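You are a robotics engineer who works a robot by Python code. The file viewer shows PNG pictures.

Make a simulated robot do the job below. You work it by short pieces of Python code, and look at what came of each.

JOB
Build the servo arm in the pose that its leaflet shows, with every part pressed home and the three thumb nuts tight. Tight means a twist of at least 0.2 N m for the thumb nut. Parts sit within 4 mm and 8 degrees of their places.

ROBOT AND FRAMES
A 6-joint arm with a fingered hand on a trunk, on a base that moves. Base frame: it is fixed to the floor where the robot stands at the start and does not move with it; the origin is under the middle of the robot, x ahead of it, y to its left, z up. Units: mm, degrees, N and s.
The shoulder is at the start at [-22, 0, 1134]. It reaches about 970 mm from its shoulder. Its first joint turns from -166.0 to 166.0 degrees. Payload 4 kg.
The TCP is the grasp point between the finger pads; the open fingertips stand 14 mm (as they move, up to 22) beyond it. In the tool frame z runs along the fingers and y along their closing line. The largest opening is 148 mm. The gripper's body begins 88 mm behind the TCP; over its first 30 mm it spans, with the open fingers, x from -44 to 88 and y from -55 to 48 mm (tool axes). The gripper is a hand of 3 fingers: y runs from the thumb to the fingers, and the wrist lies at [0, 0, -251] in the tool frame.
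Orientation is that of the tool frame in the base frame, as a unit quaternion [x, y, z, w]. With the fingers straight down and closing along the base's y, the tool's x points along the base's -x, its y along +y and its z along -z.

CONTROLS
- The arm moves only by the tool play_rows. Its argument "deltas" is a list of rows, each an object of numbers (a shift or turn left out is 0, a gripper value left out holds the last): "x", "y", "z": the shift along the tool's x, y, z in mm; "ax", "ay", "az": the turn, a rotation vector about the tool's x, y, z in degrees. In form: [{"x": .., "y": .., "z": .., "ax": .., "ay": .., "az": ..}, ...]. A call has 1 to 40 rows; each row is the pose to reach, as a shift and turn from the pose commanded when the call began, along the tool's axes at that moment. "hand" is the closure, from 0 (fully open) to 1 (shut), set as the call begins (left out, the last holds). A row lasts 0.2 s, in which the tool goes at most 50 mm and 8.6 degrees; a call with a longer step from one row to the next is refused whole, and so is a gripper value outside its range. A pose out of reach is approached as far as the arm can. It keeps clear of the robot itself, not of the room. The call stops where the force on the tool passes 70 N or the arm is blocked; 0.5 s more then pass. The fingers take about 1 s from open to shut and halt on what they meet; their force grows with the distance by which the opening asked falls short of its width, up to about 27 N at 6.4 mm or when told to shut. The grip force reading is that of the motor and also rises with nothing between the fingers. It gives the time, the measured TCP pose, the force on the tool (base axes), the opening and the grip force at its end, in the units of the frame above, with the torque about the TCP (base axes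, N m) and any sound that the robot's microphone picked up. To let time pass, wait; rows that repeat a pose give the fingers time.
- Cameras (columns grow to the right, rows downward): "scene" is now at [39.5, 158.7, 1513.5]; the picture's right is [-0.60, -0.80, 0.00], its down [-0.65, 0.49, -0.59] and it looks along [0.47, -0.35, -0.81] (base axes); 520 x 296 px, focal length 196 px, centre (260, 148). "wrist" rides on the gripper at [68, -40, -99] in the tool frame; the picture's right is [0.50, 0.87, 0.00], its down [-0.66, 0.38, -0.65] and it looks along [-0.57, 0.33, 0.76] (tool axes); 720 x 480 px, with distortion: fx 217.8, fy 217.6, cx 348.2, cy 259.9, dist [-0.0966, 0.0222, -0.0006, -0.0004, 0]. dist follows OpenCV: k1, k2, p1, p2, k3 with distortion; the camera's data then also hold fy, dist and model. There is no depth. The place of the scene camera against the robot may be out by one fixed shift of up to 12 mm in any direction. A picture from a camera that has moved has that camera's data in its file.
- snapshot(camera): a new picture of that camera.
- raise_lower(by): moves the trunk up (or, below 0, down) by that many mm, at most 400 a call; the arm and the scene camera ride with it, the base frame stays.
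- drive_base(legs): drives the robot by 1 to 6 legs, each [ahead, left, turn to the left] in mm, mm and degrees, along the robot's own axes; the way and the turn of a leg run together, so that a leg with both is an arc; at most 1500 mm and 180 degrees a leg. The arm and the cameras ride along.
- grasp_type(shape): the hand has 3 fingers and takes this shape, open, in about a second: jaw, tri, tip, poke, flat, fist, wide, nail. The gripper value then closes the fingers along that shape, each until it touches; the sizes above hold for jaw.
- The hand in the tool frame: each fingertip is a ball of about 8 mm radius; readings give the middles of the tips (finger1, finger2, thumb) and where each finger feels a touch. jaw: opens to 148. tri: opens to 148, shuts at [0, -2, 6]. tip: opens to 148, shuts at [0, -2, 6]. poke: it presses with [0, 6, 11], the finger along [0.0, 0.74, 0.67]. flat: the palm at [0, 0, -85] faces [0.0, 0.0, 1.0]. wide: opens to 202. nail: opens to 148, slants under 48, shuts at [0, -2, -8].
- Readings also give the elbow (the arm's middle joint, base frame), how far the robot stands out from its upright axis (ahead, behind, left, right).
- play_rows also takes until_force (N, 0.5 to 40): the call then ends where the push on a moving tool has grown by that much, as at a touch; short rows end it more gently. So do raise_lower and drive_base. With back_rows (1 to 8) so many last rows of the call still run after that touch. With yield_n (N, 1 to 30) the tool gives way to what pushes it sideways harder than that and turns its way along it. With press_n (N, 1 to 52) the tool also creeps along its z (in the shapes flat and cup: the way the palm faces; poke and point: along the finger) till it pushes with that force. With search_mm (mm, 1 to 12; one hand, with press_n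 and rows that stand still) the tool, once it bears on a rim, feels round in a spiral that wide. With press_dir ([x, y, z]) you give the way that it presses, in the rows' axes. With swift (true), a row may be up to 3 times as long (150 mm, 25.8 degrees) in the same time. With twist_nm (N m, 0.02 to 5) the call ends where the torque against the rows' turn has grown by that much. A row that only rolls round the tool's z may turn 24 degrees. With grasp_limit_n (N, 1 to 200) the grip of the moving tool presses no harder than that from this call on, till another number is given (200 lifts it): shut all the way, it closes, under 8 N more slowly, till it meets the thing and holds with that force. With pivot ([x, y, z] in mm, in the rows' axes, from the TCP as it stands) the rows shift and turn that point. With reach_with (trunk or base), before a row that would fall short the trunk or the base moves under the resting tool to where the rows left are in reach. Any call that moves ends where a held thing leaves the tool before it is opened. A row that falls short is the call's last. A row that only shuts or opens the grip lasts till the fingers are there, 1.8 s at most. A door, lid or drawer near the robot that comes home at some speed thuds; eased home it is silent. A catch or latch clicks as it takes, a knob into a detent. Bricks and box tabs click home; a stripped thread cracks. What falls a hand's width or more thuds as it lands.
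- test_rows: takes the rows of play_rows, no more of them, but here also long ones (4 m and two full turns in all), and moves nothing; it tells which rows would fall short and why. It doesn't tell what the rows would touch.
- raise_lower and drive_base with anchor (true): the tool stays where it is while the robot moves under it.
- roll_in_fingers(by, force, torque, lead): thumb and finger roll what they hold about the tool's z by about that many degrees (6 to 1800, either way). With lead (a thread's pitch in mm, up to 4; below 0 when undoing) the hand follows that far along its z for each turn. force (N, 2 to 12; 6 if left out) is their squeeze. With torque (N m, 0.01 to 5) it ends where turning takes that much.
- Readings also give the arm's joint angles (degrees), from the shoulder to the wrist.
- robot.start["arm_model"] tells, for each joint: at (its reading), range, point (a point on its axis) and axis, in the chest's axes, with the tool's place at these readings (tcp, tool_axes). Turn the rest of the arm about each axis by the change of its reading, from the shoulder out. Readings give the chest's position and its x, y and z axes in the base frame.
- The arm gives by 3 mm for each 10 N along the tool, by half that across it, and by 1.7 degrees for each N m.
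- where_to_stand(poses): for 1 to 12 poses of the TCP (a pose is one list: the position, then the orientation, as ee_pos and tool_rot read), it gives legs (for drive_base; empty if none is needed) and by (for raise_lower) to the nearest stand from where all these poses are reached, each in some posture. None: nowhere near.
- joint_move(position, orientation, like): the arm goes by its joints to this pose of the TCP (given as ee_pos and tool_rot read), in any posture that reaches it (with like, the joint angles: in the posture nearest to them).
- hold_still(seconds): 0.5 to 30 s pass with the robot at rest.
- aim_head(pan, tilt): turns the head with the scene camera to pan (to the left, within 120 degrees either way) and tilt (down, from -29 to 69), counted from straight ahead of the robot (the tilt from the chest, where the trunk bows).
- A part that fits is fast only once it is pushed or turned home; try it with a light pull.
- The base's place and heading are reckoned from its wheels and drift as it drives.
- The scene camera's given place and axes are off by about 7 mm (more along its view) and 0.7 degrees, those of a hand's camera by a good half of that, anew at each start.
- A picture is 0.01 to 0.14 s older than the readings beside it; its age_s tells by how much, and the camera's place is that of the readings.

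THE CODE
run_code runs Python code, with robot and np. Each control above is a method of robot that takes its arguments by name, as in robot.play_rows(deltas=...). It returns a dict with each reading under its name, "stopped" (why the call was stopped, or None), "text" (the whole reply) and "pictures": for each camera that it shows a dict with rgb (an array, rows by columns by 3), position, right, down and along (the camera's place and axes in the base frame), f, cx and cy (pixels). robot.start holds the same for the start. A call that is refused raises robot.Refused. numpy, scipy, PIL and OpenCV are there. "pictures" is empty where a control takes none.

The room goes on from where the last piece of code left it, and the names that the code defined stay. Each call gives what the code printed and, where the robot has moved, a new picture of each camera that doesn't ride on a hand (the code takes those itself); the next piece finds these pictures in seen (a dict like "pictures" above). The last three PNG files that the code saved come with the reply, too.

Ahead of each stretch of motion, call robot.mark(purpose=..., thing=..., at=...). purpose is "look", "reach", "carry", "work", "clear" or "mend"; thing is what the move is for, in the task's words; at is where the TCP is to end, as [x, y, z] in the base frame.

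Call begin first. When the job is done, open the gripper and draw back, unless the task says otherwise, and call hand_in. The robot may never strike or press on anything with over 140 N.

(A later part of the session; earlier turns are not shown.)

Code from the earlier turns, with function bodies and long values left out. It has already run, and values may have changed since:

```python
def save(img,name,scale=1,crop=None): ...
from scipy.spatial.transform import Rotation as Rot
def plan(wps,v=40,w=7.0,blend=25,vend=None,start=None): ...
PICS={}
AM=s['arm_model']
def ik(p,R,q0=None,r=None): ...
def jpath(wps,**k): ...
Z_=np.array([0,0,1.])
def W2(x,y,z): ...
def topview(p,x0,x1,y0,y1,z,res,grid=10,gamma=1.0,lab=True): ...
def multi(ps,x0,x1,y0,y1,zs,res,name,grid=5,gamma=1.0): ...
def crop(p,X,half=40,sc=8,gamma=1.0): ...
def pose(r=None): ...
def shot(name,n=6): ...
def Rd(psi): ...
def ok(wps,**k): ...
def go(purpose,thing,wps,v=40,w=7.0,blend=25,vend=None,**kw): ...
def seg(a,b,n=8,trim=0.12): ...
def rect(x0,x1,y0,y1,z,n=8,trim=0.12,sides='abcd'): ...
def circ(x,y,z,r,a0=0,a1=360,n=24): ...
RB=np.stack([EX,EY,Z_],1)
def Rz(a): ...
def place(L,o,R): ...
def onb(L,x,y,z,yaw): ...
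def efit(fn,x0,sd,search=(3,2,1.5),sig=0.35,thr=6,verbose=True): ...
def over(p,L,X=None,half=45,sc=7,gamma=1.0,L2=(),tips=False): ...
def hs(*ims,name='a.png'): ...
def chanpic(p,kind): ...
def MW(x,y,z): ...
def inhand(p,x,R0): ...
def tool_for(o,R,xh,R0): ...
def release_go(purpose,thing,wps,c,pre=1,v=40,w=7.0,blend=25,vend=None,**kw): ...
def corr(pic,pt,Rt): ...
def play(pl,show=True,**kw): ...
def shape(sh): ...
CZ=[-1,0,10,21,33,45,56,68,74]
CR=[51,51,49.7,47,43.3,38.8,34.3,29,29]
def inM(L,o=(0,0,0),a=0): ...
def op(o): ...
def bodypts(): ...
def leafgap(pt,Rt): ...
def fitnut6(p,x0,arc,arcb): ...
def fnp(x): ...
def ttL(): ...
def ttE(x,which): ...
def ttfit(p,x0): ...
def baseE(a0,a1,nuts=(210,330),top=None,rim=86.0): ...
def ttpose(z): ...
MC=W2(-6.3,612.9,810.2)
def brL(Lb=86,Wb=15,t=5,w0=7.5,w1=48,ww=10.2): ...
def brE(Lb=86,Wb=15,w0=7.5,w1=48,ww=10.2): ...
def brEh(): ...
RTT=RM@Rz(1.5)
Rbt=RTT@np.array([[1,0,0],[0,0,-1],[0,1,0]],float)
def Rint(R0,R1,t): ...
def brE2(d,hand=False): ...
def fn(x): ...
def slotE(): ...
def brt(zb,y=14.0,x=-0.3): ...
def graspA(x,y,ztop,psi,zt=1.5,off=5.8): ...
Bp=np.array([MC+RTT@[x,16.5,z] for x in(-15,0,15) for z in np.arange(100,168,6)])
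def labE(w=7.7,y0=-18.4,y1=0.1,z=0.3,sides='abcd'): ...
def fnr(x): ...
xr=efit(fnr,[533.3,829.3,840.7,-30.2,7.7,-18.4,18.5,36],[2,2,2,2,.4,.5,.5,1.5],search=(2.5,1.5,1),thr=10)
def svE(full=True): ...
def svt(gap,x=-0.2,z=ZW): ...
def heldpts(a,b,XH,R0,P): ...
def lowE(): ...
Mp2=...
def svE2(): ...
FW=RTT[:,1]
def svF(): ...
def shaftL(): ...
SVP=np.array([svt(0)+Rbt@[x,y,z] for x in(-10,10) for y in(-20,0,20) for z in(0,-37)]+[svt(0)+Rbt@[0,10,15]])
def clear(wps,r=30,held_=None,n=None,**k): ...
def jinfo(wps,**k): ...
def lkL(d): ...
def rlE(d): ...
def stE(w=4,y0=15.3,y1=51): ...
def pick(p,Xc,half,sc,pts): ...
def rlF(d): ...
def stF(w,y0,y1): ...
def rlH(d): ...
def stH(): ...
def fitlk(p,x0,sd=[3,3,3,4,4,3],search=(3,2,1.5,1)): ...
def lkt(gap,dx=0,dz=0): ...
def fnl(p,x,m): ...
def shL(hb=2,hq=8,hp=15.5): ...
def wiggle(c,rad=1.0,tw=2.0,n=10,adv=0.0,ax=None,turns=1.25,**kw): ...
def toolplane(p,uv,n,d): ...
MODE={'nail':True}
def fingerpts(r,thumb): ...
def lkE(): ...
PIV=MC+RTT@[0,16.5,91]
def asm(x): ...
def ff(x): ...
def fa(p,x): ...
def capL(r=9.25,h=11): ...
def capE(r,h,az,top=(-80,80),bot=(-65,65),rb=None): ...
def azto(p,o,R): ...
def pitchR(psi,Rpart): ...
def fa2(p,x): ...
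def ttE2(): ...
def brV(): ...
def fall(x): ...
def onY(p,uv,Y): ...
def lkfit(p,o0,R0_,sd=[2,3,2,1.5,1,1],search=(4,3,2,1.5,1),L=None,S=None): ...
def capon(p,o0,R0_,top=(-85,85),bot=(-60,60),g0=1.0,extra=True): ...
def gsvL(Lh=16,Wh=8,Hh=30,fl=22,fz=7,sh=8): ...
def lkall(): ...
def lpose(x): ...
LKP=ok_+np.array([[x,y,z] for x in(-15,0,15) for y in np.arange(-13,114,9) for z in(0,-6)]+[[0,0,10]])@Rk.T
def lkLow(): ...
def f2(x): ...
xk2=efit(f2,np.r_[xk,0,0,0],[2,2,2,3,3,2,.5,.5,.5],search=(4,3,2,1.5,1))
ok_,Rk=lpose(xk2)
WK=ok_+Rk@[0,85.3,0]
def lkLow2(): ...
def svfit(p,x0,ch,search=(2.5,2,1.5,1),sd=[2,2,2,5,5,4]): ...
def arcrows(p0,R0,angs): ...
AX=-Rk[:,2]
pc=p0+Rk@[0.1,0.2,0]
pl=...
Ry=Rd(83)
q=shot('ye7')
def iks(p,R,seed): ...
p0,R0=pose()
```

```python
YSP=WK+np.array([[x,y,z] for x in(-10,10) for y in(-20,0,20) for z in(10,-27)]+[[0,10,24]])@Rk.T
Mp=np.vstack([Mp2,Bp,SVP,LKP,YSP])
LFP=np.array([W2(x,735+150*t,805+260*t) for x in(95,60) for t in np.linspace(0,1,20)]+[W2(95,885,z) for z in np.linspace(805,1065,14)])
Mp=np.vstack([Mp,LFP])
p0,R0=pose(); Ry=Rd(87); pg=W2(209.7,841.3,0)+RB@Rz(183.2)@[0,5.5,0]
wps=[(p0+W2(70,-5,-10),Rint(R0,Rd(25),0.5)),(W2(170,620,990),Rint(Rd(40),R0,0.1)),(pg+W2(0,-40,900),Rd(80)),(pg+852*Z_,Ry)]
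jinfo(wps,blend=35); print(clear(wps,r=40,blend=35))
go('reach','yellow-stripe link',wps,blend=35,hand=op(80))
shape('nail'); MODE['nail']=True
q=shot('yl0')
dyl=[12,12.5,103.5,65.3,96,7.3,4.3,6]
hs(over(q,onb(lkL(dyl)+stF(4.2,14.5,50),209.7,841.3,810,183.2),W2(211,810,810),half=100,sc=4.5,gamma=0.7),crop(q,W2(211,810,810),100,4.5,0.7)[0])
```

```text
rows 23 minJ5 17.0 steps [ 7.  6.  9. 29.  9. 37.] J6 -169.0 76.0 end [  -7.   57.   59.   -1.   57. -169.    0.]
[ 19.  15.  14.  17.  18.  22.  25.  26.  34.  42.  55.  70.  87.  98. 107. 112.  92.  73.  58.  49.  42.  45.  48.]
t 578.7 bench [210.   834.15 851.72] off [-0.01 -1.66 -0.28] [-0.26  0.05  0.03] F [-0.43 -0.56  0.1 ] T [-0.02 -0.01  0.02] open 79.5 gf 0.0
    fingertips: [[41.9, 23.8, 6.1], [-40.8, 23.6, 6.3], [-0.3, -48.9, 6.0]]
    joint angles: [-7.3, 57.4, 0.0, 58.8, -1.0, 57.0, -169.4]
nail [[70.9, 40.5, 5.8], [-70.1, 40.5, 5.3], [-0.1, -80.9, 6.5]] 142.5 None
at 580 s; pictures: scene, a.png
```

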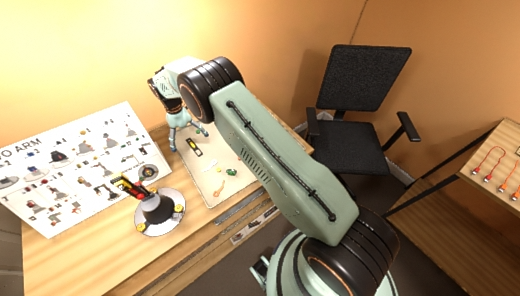

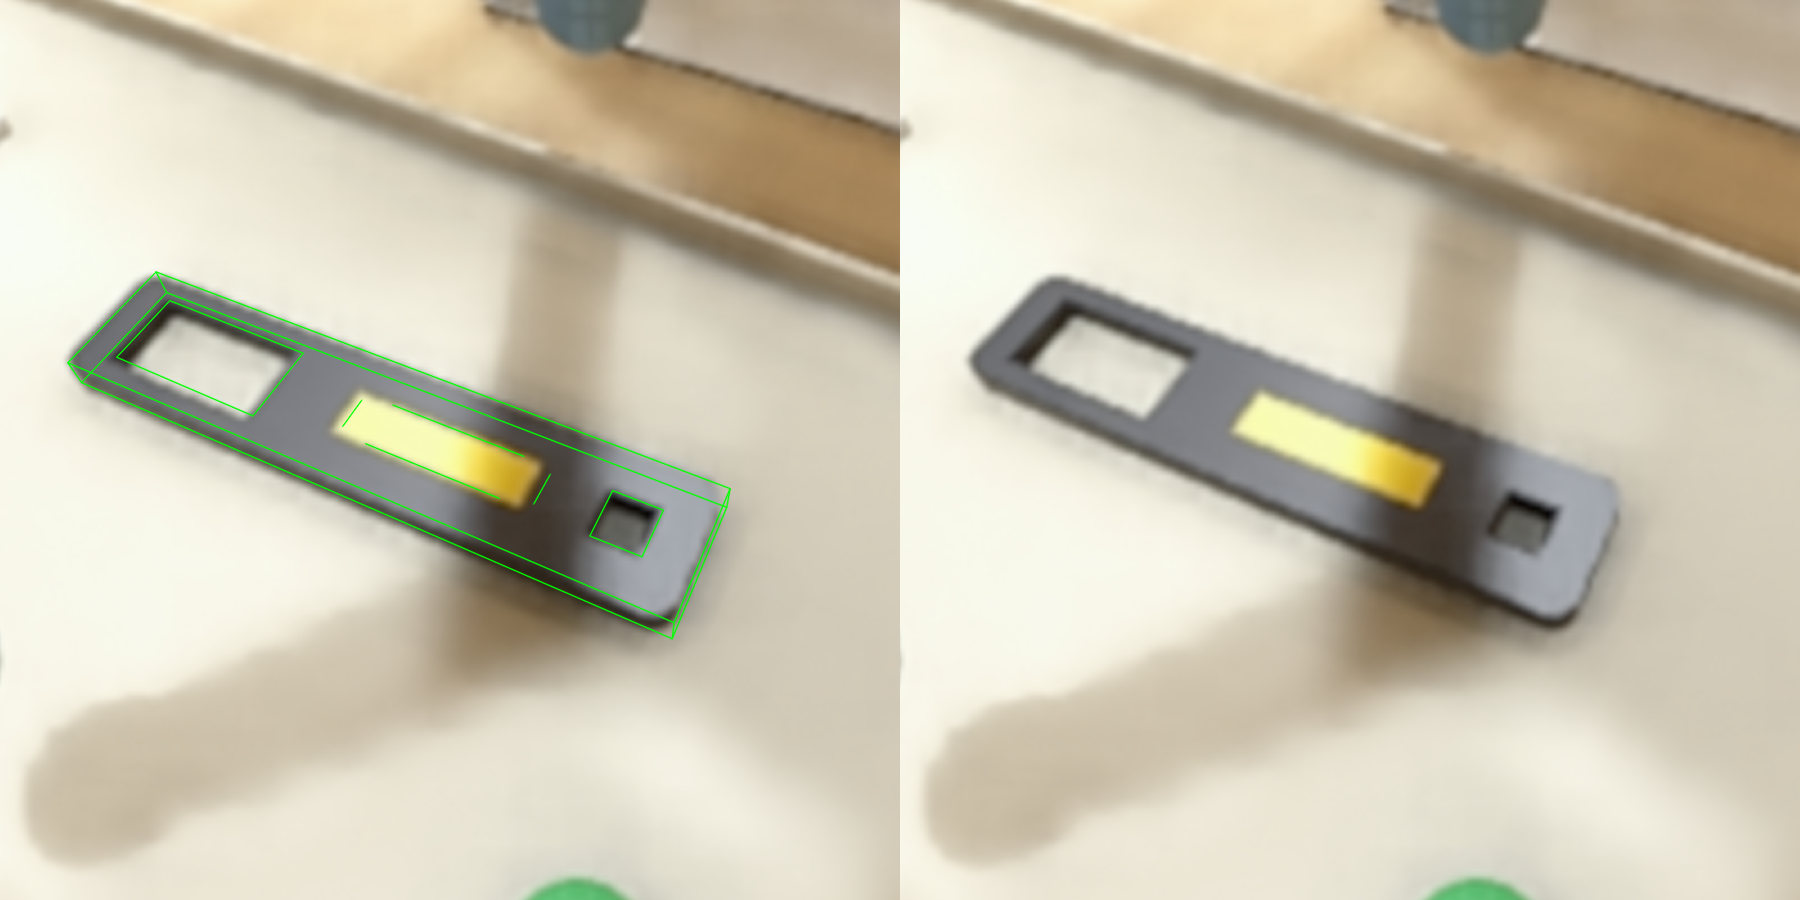

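```python
def ylF(m,hand=False):
    Wf,Wn,e,Lt,w0,w1,ww,h,t,sw,s0,s1=m
    if not hand:
        L=[seg((Wf,-8,-.5),(Wf,98,-.5),20,0),seg((-Wn,-8,-t),(-Wn,98,-t),20,0),seg((-8,-e,-.5),(8,-e,-.5),6,0),seg((-8,Lt,-.5),(8,Lt,-.5),6,0)]+rect(-h,h,-h,h,0,4,0.2)+[seg((-ww,w0,0),(ww-4,w0,0),5),seg((-ww,w0,0),(-ww,w1,0)),seg((ww,w0+3,-t),(ww,w1-3,-t)),seg((-ww+4,w1,-t),(ww-1,w1,-t),5)]
    else:
        L=[seg((Wf,-8,-.5),(Wf,0,-.5),4,0),seg((Wf,38,-.5),(Wf,96,-.5),14,0),seg((-Wn,-8,-t),(-Wn,0,-t),5,0),seg((-Wn,58,-t),(-Wn,85,-t),8,0)]
        L+=[seg((-h,-3,0),(-h,2,0),4,0),seg((0,-h,0),(-3.3,-h,0),3,0),seg((h,-3,-t),(h,2,-t),4,0),seg((3.5,h,-t),(1,h,-t),3,0)]+[seg((-ww+1,w0,0),(ww-5,w0,0),5,0),seg((ww,w0+4,-t),(ww,w1-5,-t),8,0)]
    return L,rect(-sw,sw,s0,s1,.2,8,.12)
def g_(p,o,R,m,hand=False):
    L,S=ylF(m,hand); return [(p,place(L,o,R)),(chanpic(p,'y'),place(S,o,R))]
z=efit(lambda x:g_(q,W2(*x[:3]),RB@Rz(x[3]),x[4:]),[209.7,841.3,810,183.2,12,12,12,104,66,96.6,7.3,4.2,5.7,4.3,16,51.5],[2,2,0.3,2,.3,.3,.6,1,1,1,.3,.2,.3,.3,1,1],search=(3,2.5,1.5,1))
xyl=z[:4]; myl=z[4:]
pt=W2(*xyl[:3])+RB@Rz(xyl[3])@[-1.1,5.3,0]; pt[2]=838
pc,Rc=corr(q,pt,Ry); p0,R0=pose()
robot.mark(purpose='reach',thing='yellow-stripe link',at=[float(x) for x in pc-34*Z_])
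r=play([(p0+(pc-p0)*f,Rint(R0,Rc,f)) for f in(0.08,0.2,0.33,0.46,0.6,0.73,0.87,1)],hand=op(41),grasp_limit_n=200)
pl=plan([(pc-29*Z_,Rc)],v=6,vend=3)+[(pc-Z_*d,Rc) for d in(30.5,32,33.2,34.4,35.6,36.8,38)]
r=play(pl,until_force=3,hand=op(41))
q1=shot('yl1')
dyl=[12,myl[2],myl[3],myl[4],myl[5],myl[6],myl[7],6]
hs(over(q1,onb(lkL(dyl),*xyl),W2(211,820,810),half=110,sc=4,gamma=0.7,tips=True),crop(q1,W2(211,820,810),110,4,0.7)[0])
```

```text
fit [209.95 840.96 810.17 183.35  12.58  12.33  11.98 104.46  65.9   97.05   8.02   4.29   5.47   4.41  16.11  50.97] +- [0.15 0.14 0.28 0.07 0.1  0.11 0.16 0.28 0.23 0.34 0.1  0.09 0.24 0.08 0.15 0.19] n 123 / 126 rms px 0.15
t 581.7 bench [209.66 836.21 838.44] off [-1.63 -0.72  0.26] [ 0.02 -0.05 -0.04] F [-0.06 -0.31  1.3 ] T [ 0.01 -0.01  0.01] open 45.0 gf 0.0
    fingertips: [[21.5, 12.0, -10.6], [-22.0, 13.2, -10.3], [-0.3, -30.7, -2.6]]
    joint angles: [-7.4, 58.6, 0.0, 58.7, -1.4, 55.4, -169.0]
t 585.0 bench [211.22 836.4  804.75] off [ 0.32 -0.47  1.15] [-0.03 -0.09 -0.03] F [0.16 0.32 0.8 ] T [-0.    0.01  0.  ] open 40.6 gf 0.0
    fingertips: [[24.9, 13.8, -7.9], [-25.6, 14.8, -7.9], [0.2, -28.8, -8.4]]
    touch: [[19.4, 15.2, 0.2], -, -]
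    joint angles: [-7.3, 62.2, 0.0, 57.2, -1.4, 53.3, -169.1]
    stopped in row 13: the force on the tool changed by as much as was asked; the commanded pose now lies on the row's line, as far along as the tool got
at 585 s; pictures: scene, a.png
```

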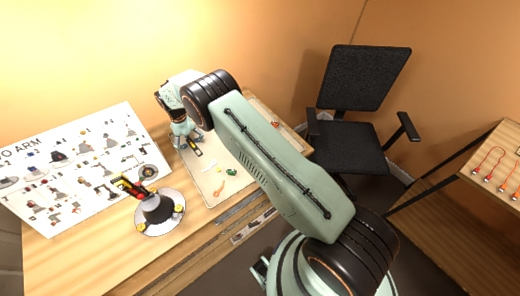

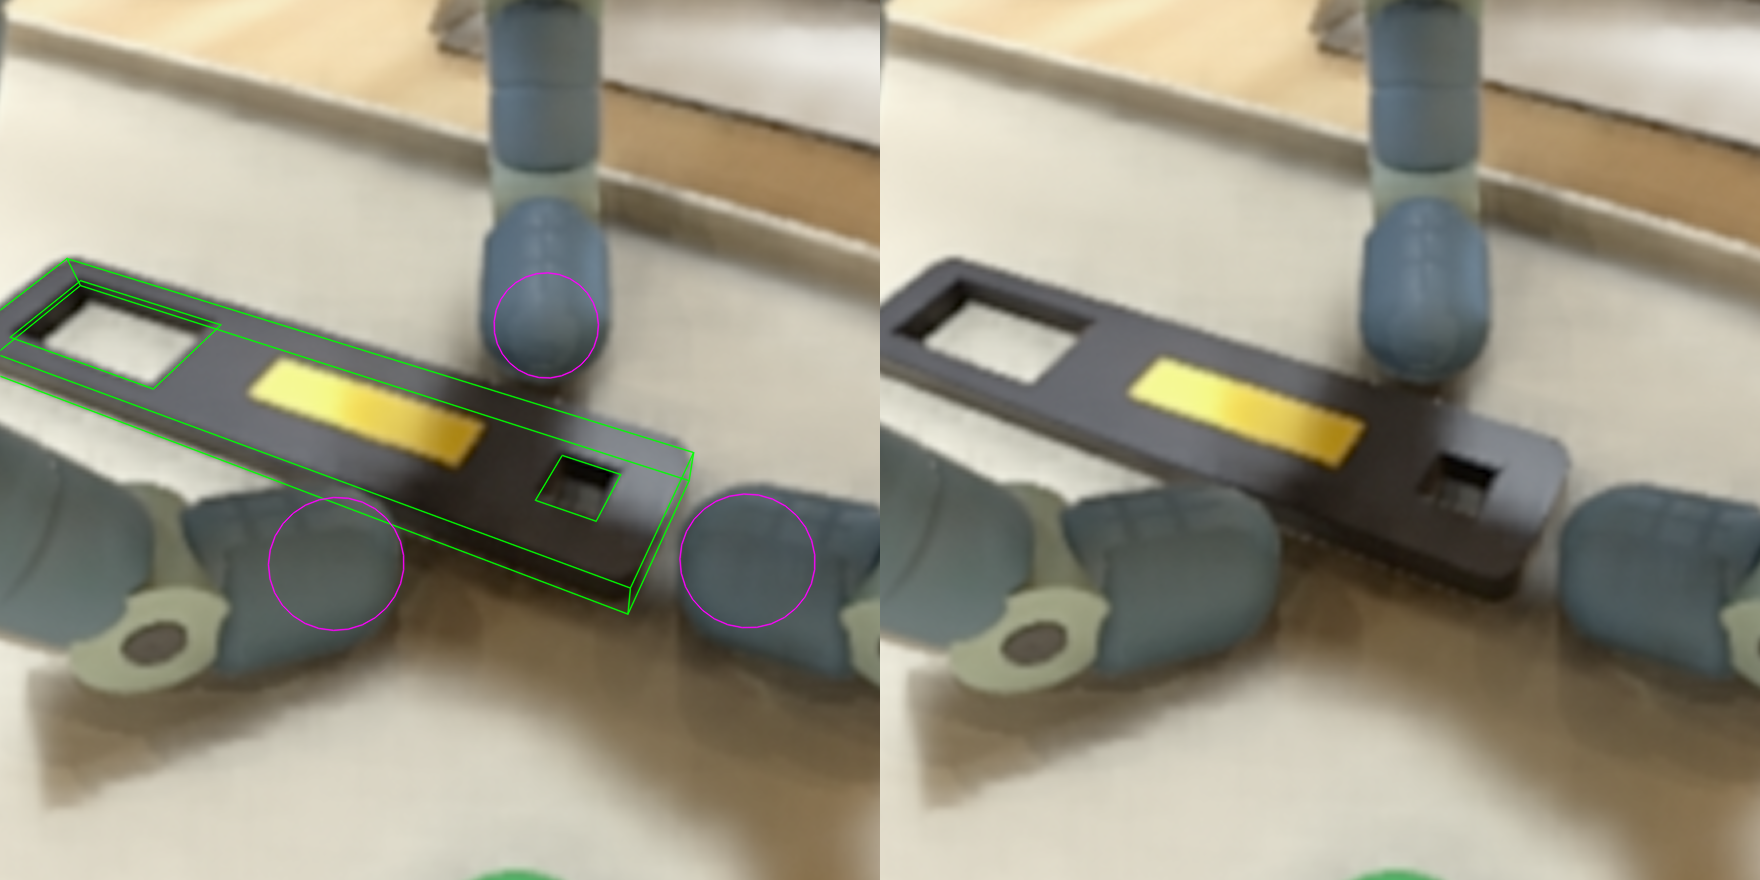

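```python
R_yl=q1['R'].T@(RB@Rz(xyl[3])); x0=q1['R'].T@(W2(*xyl[:3])-q1['tcp']); print(x0)
def ylT(m):
    L,S=ylF(m,True); h=m[7]; return L[:4]+rect(-h,h,-h,h,0,4,0.2,'abc')+L[8:],S
def g2(p,x,m,top=False):
    L,S=ylT(m) if top else ylF(m,True); o,R=inhand(p,x,R_yl); return [(p,place(L,o,R)),(chanpic(p,'y'),place(S,o,R))]
z=efit(lambda x:g2(q1,[x[0],x[1],-6.1,0,0,x[2]],x[3:],True),np.r_[x0[:2],0,myl],[2,2,2,.3,.3,.1,.1,.7,.1,.3,.2,.3,.3,.7,.7],search=(2.5,1.5,1))
myl=z[3:]; Yref=np.array([z[0],z[1],-6.1,0,0,z[2]])
def fityl(p,x0,sd=[3,3,3,4,4,3],search=(4,3,2,1.5,1),top=False):
    x=efit(lambda x:g2(p,x,myl,top),x0,sd,search=search); print('  pitch,roll,yaw',R_yl.T@x[3:]); return x
r=play([pose()]*3,hand=1.0,grasp_limit_n=5,press_n=3)
p0,R0=pose()
robot.mark(purpose='carry',thing='yellow-stripe link',at=[float(x) for x in p0+30*Z_])
r=play([(p0+Z_*d,R0) for d in(0.2,0.8,3,8,15,23,31)],hand=1.0,grasp_limit_n=10)
q=shot('yl2')
XY2=fityl(q,Yref,search=(7,5,4,3,2,1.5,1))
o_,R_=inhand(q,XY2,R_yl)
hs(over(q,sum([l for _,l in g2(q,XY2,myl)],[]),o_+R_@[0,30,0],half=110,sc=4,gamma=0.7,tips=True),crop(q,o_+R_@[0,30,0],110,4,0.7)[0])
```

```text
[-1.82 -4.48 -5.48]
fit [ -2.26  -3.99  -0.2   12.8   12.49  11.98 104.46  65.82  97.05   8.09   4.3    5.5    4.32  15.79  50.81] +- [0.08 0.09 0.08 0.09 0.14 0.1  0.1  0.17 0.1  0.19 0.08 0.22 0.06 0.12 0.13] n 83 / 88 rms px 0.14
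t 586.3 bench [211.01 836.38 803.93] off [ 0.22 -1.06  2.06] [-0.02 -0.09 -0.02] F [-0.03 -0.51  2.  ] T [-0.03 -0.02  0.01] open 29.2 gf 4.9
    mean force: [-0.61, -0.33, 2.05]
    fingertips: [[18.8, 10.1, -8.5], [-20.1, 10.0, -9.0], [-0.1, -21.7, -10.4]]
    touch: [[12.7, 11.5, -1.8], [-13.7, 11.8, -2.4], [0.9, -16.3, -7.2]]
    joint angles: [-7.3, 62.3, 0.0, 57.2, -1.4, 53.2, -169.1]
t 588.2 bench [211.36 836.47 834.39] off [ 0.57 -0.97  1.52] [ 0.07 -0.05 -0.04] F [-0.79  0.6  -1.3 ] T [0.02 0.03 0.  ] open 26.9 gf 9.6
    fingertips: [[17.4, 6.9, -9.1], [-19.4, 10.1, -6.9], [0.4, -19.8, -8.2]]
    touch: [[11.9, 8.6, -3.2], [-13.7, 12.1, -1.9], [1.3, -13.5, -6.2]]
    joint angles: [-7.3, 59.1, 0.0, 58.4, -1.4, 55.1, -169.1]
fit [-1.66 -0.8  -6.45  1.24 -1.09  3.4 ] +- [0.33 0.25 0.47 0.3  0.4  0.22] n 87 / 90 rms px 0.15
  pitch,roll,yaw [-1.36 -0.96 -3.39]
at 588 s; pictures: scene, a.png
```

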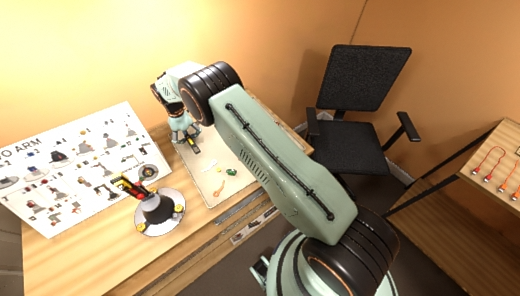

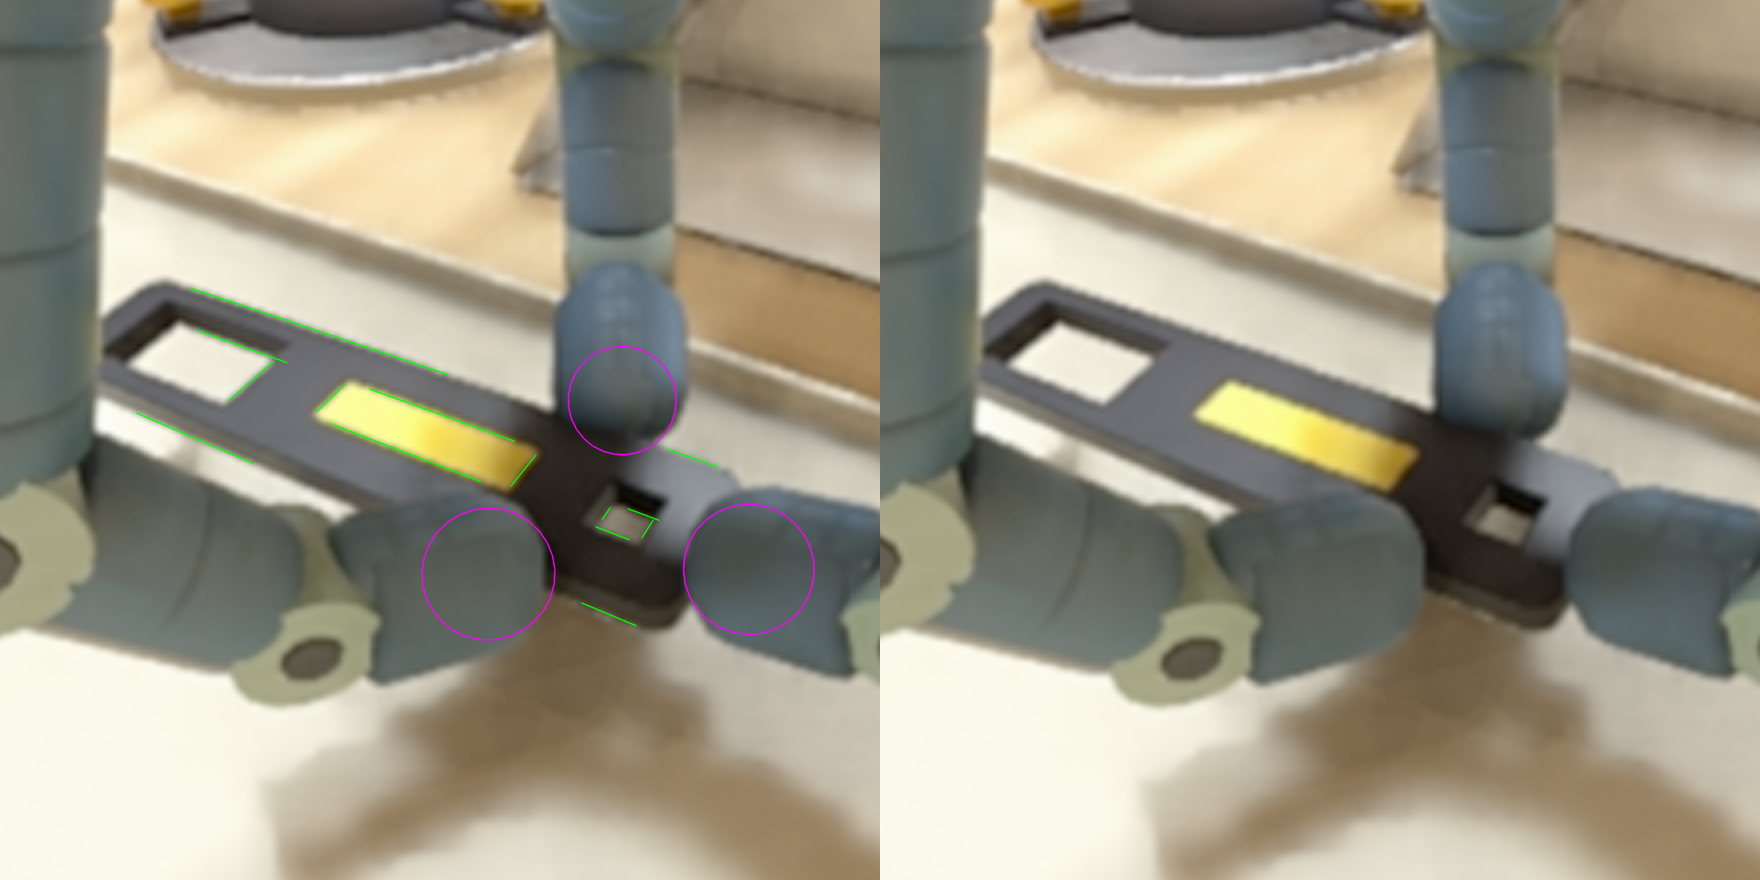

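```python
def fitasm(p,xk0,xs0=np.zeros(6),L=None,lab='abcd',search=(4,3,2,1.5,1),sdk=[2,2,1,3,3,1.5]):
    """red link and yellow servo together; returns link pose and servo pose"""
    L=L if L is not None else [seg((-14.9,15,-.5),(-14.9,55,-.5),12,0),seg((14.9,15,-5),(14.9,100,-5),16,0)]
    def P(x):
        o,R=lpose(x[:6]); return o,R,o+R@(np.array([0,85.4,10.0])+x[6:9]),R@Rot.from_rotvec(x[9:12],degrees=True).as_matrix()
    def g(x):
        o,R,os,Rs=P(x); out=[(chanpic(p,'r'),place(lkE()[1],o,R)),(chanpic(p,'y'),place(labE(xr[4],xr[5],xr[5]+xr[6],sides=lab),os,Rs))]
        return out+([(p,place(L,o,R))] if len(L) else [])
    x=efit(g,np.r_[xk0,xs0],np.r_[sdk,.25,.4,.4,.7,.7,.7],search=search,thr=6); o,R,os,Rs=P(x)
    print('shaft foot',RTT.T@(os+Rs@[0,10,0]-MC),'servo rot',Rot.from_matrix(RTT.T@Rs@Rbt.T@RTT).as_rotvec(degrees=True))
    return x,os,Rs,sum([l for _,l in g(x)],[])
p7=PICS['ye7']; xA,osY,RsY,LA=fitasm(p7,xk2[:6],search=(6,5,4,3,2,1.5,1))
hs(over(p7,LA+place(shL(1.2,7,14),osY,RsY),WK-20*Z_,half=110,sc=5,gamma=0.6))
R90=Rz(90)
def ylt(gap,dx=0,dz=0): return osY+RsY@np.array([dx,10+dz,7.2+gap])
ph,Rh=tool_for(ylt(32,3,6),RsY@R90,XY2,R_yl)
YL=np.array([[x,y,z] for x in(-12.5,12.5) for y in(-12,20,50,80,104) for z in(0,-6)],float)
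p0,R0=pose()
wps=[(p0+W2(0,-25,50),Rd(82)),(W2(200,640,1000),Rint(Rd(35),Rh,0.1)),(ph+W2(75,-25,-5),Rint(Rd(15),Rh,0.65)),(ph+W2(15,-10,0),Rh),(ph,Rh)]
jinfo(wps,blend=30); print(clear(wps,r=22,held_=(XY2,R_yl,YL),blend=30))
```

```text
fit [-1.38 -1.92 -1.57  2.17 -2.63 -0.06  0.21  0.74  0.14 -0.07 -0.07 -0.37] +- [0.23 0.64 0.07 0.63 0.21 0.6  0.18 0.17 0.36 0.65 0.64 0.46] n 81 / 88 rms px 0.14
shaft foot [ -4.93 -18.23 243.82] servo rot [ 2.1  -2.26 -0.12]
rows 24 minJ5 12.0 steps [ 8.  6.  8. 40. 11. 47.] J6 -168.0 84.0 end [ -66.   38.  132. -111.   95.   82.    0.]
[ 54.  50.  55.  68.  81.  98. 118. 110. 105.  95.  78.  63.  51.  41.  39.  36.  38.  42.  39.  37.  34.  26.  21.  20.]
at 588 s; pictures: a.png
```

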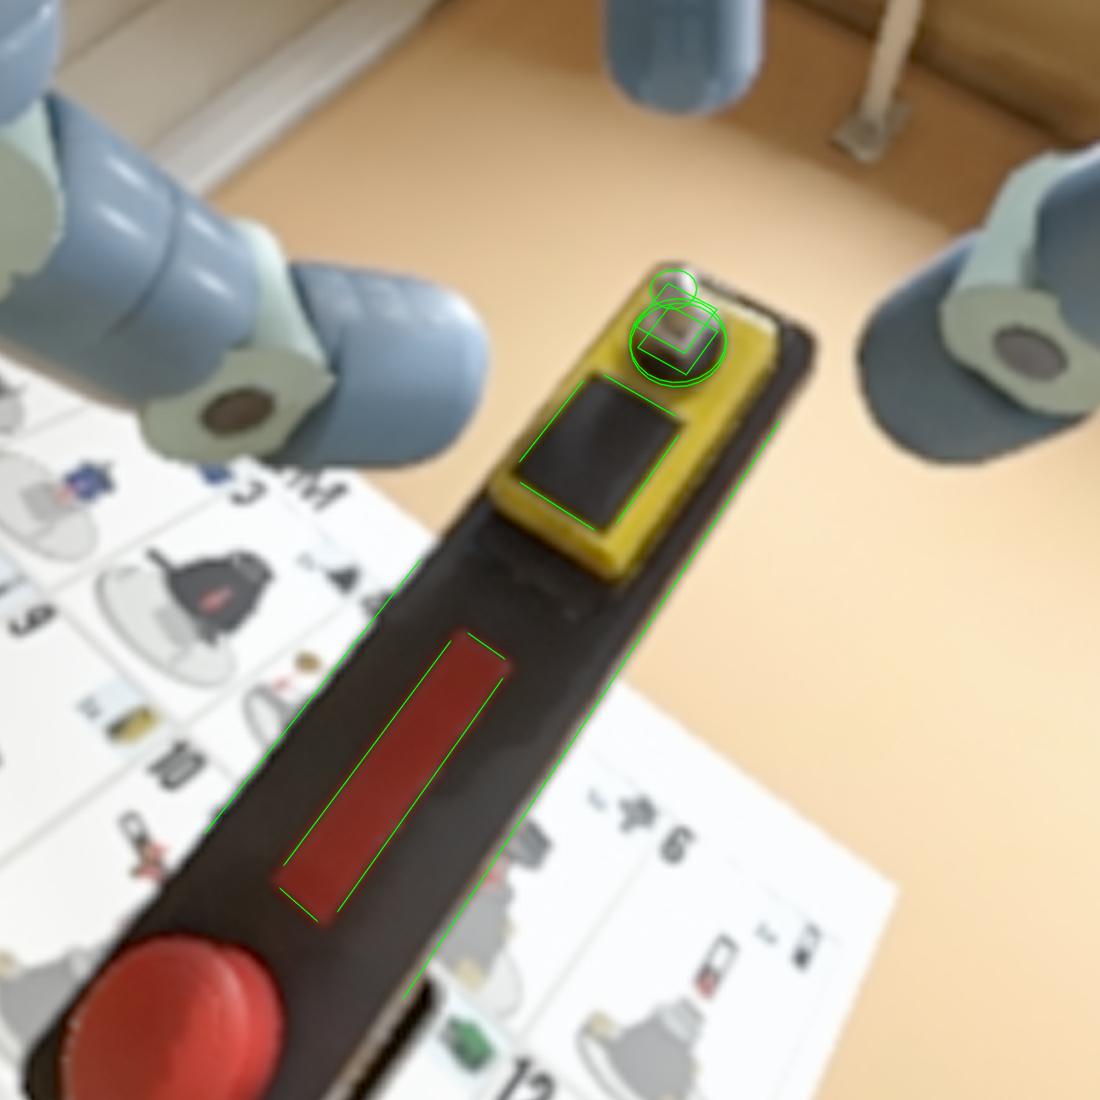

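```python
best=None
for mid,t in(((170,650,1010),0.0),((190,620,1030),0.0),((160,620,1030),0.02),((200,640,1040),0.02)):
    w_=[(p0+W2(0,-25,50),Rd(82)),(W2(*mid),Rint(Rd(35),Rh,t)),(ph+W2(65,-25,0),Rint(Rd(15),Rh,0.55)),(ph+W2(12,-10,0),Rh),(ph,Rh)]
    J=jpath(w_,blend=30); c=clear(w_,r=22,held_=(XY2,R_yl,YL),blend=30)[:-3].min(); m=np.abs(J[:,4]).min(); print(mid,m.round(),c,len(J))
    if c>22 and (best is None or m>best[0]): best=(m,w_)
wps=best[1]
go('carry','yellow-stripe link',wps,blend=30)
q=shot('yl3'); save(q['rgb'][::-1,::-1].copy(),'b.png',2)
XY3=fityl(q,XY2,search=(7,5,4,3,2,1.5,1))
o_,R_=inhand(q,XY3,R_yl)
hs(over(q,sum([l for _,l in g2(q,XY3,myl)],[]),o_+R_@[0,25,-10],half=110,sc=4,gamma=0.6,L2=LA),crop(q,o_+R_@[0,25,-10],110,4,0.6)[0])
```

```text
(170, 650, 1010) 20.0 30.0 25
(190, 620, 1030) 20.0 30.0 25
(160, 620, 1030) 22.0 30.0 25
(200, 640, 1040) 20.0 30.0 25
t 593.2 bench [  14.35  546.93 1059.44] off [ 2.77 -0.98  1.33] [-0.05  0.02  0.21] F [0.99 0.13 0.  ] T [-0.    0.01  0.04] open 7.0 gf 0.1
    fingertips: [[10.3, 4.3, -7.2], [-10.2, 5.4, -7.5], [-0.2, -12.8, -8.1]]
    joint angles: [-66.5, 27.4, 0.0, 140.4, -110.5, 82.6, 77.7]
    heard: thud
    stopped in row 23: the held thing left the tool; the commanded pose is now the measured one
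fit [-4.38 -0.07 -4.71  4.38 -8.39  6.43] +- [0.64 0.47 1.01 0.64 1.17 0.4 ] n 31 / 90 rms px 0.21
  pitch,roll,yaw [-5.3  -7.87 -6.39]
at 593 s; pictures: scene, b.png, a.png
```

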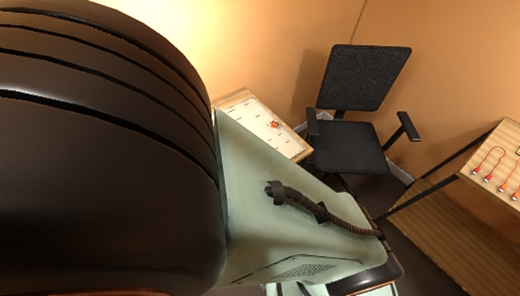

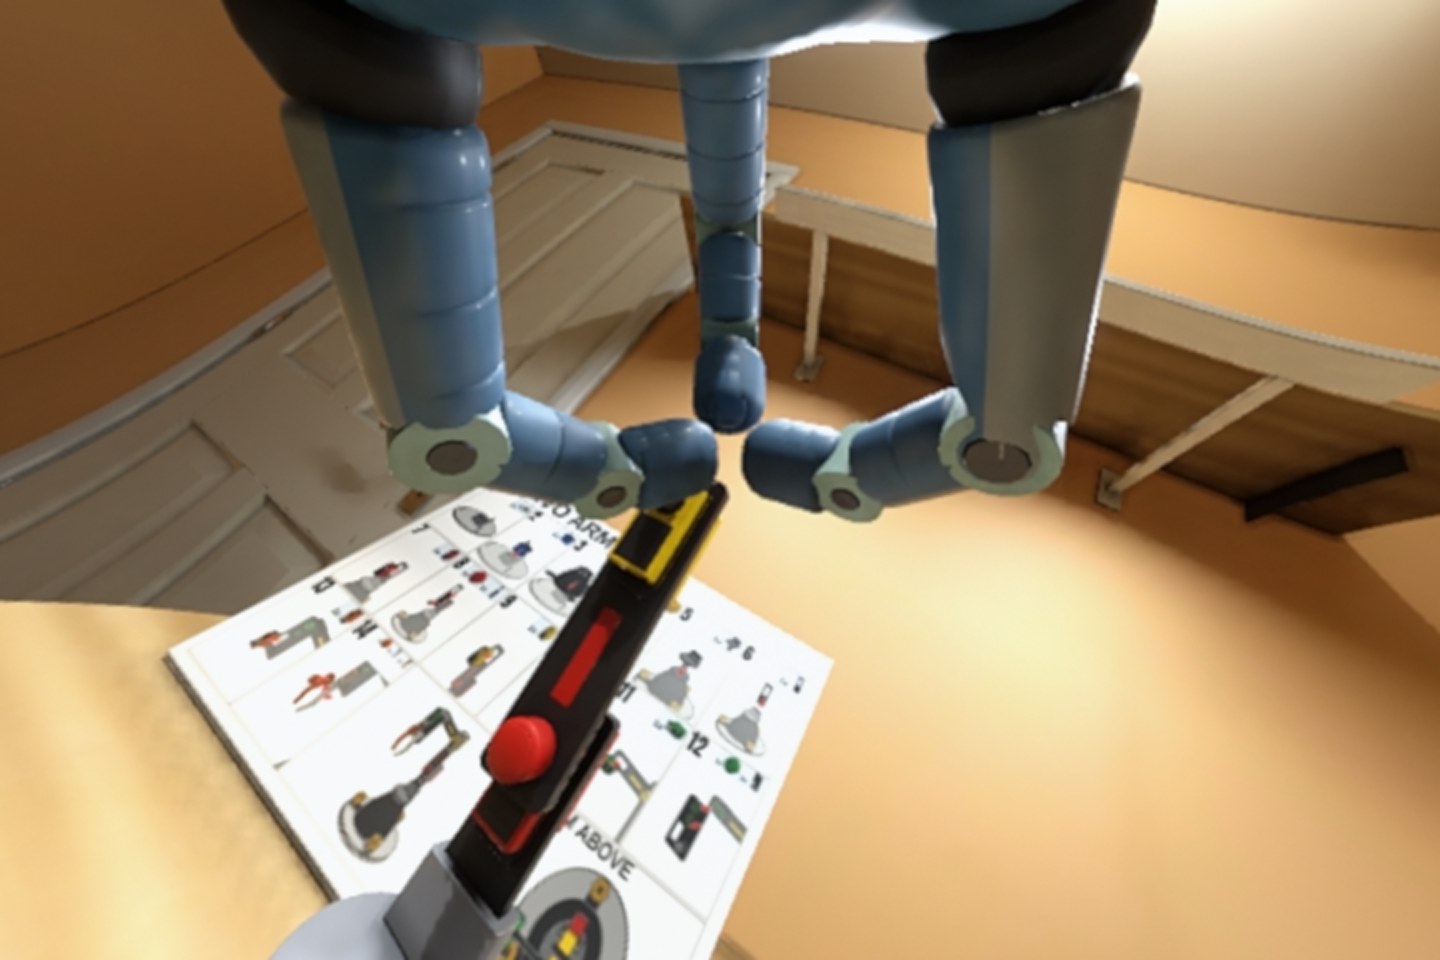

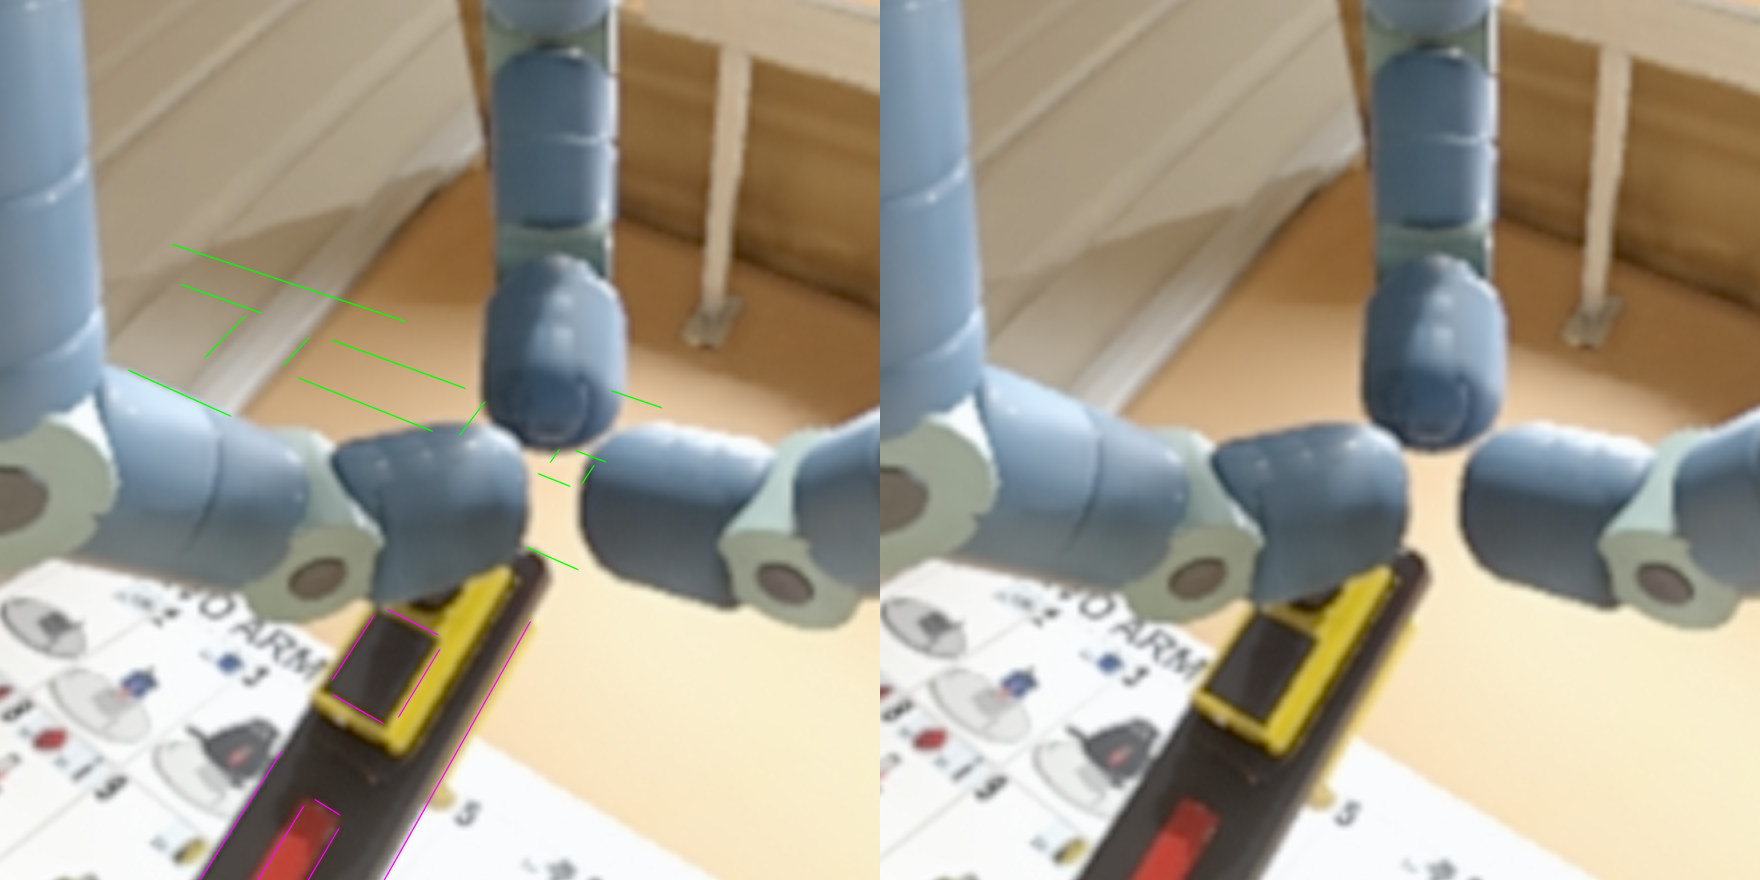

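```python
p0,R0=pose()
for tgt,R_ in(((70,545,1040),Rd(0)),((70,545,1040),Rint(Rd(0),R0,0.15))):
    wps=[(W2(*tgt),R_)]; jinfo(wps); print(clear(wps,r=30),ok(wps))
wps=[(W2(70,545,1040),Rd(0))]
go('mend','yellow-stripe link',wps,hand=op(46))
q=shot('f0'); save(q['rgb'][::-1,::-1].copy(),'b.png',2)
```

```text
rows 14 minJ5 34.0 steps [ 4.  5.  4. 16.  8. 18.] J6 -54.0 76.0 end [-33.  10. 114.  -5.  50. -54.   0.]
[32. 31. 30. 31. 32. 32. 31. 30. 29. 27. 26. 26. 26. 26.] True
rows 12 minJ5 33.0 steps [ 4.  5.  3. 16.  8. 18.] J6 -39.0 76.0 end [-38.   6. 122. -19.  39. -39.   0.]
[32. 31. 31. 33. 33. 34. 34. 34. 33. 33. 32. 32.] True
t 596.6 bench [  70.61  545.37 1041.81] off [0.61 0.37 1.81] [ 0.01  0.12 -0.07] F [0.48 0.97 0.3 ] T [-0.02 -0.06  0.01] open 47.6 gf 0.1
    fingertips: [[27.6, 15.0, -7.1], [-27.2, 16.4, -8.5], [0.3, -30.5, -8.8]]
    joint angles: [-32.9, 9.9, 0.0, 113.6, -4.9, 50.5, -54.3]
at 597 s; pictures: scene, b.png
```

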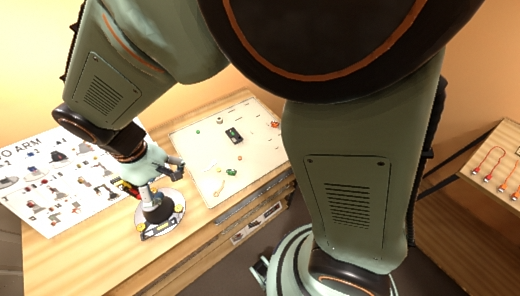

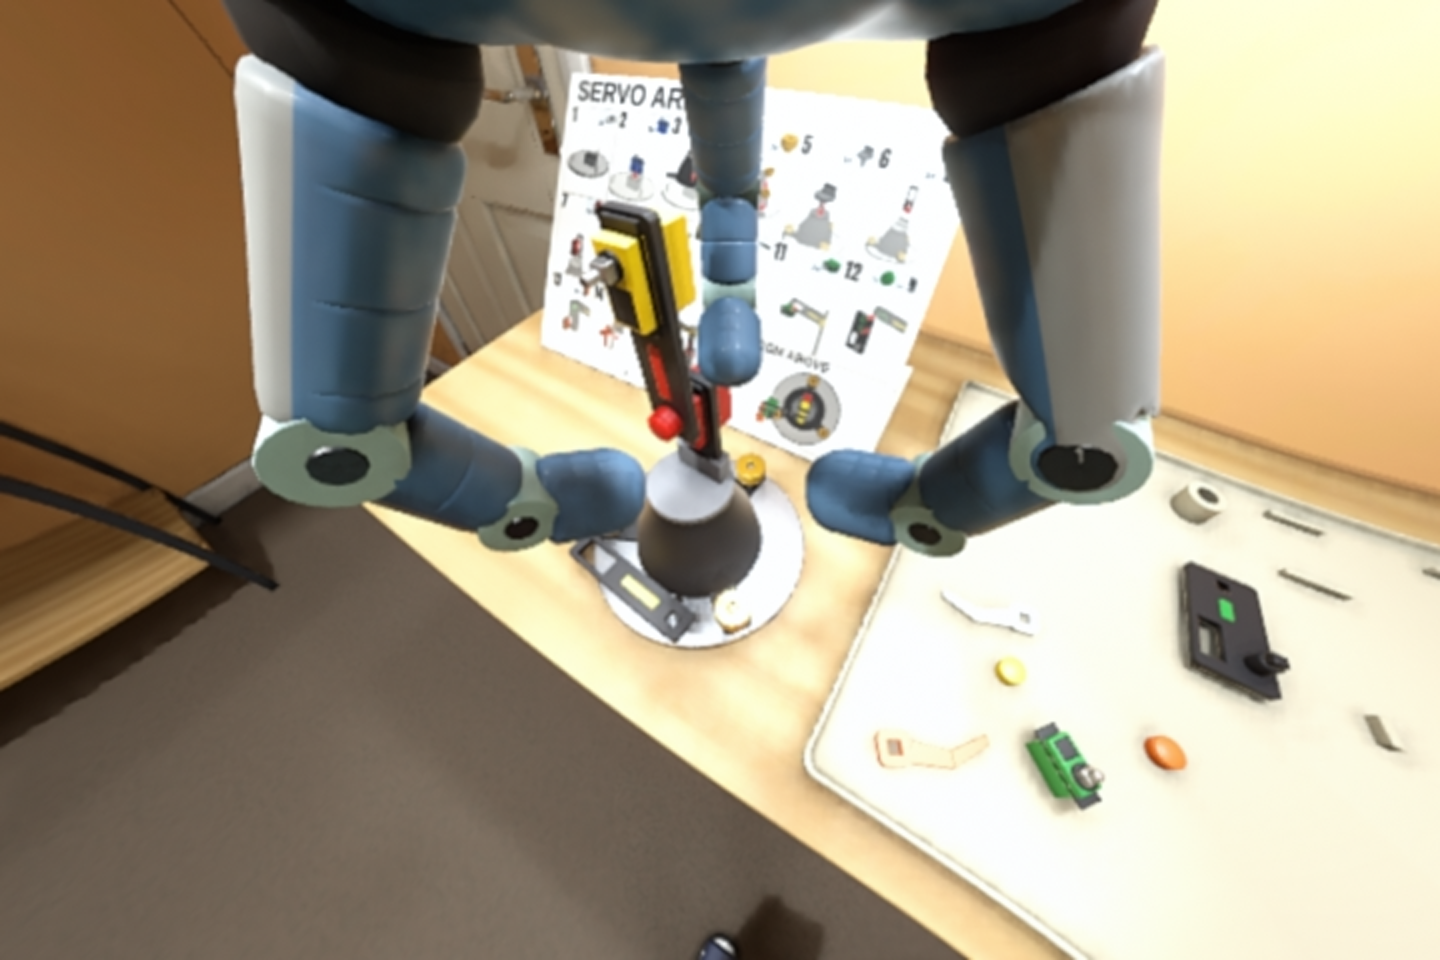

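```python
t=topview(q,-120,100,490,660,816,6,10,0.7)
Lp=inM([circ(0,0,0,86.2,n=80)]+[circ(72*np.cos(np.radians(a)),72*np.sin(np.radians(a)),23,r_) for a in(210,330) for r_ in(3.3,13.5)]+[circ(0,0,0,r_,n=60) for r_ in (CR[0],)])
print(CZ,CR)
hs(t,name='a.png'); hs(over(q,Lp,MW(0,-50,0),70,7,0.7),crop(q,MW(0,-50,0),70,7,0.7)[0],name='b.png')
```

```text
[-1, 0, 10, 21, 33, 45, 56, 68, 74] [51, 51, 49.7, 47, 43.3, 38.8, 34.3, 29, 29]
at 597 s; pictures: a.png, b.png
```

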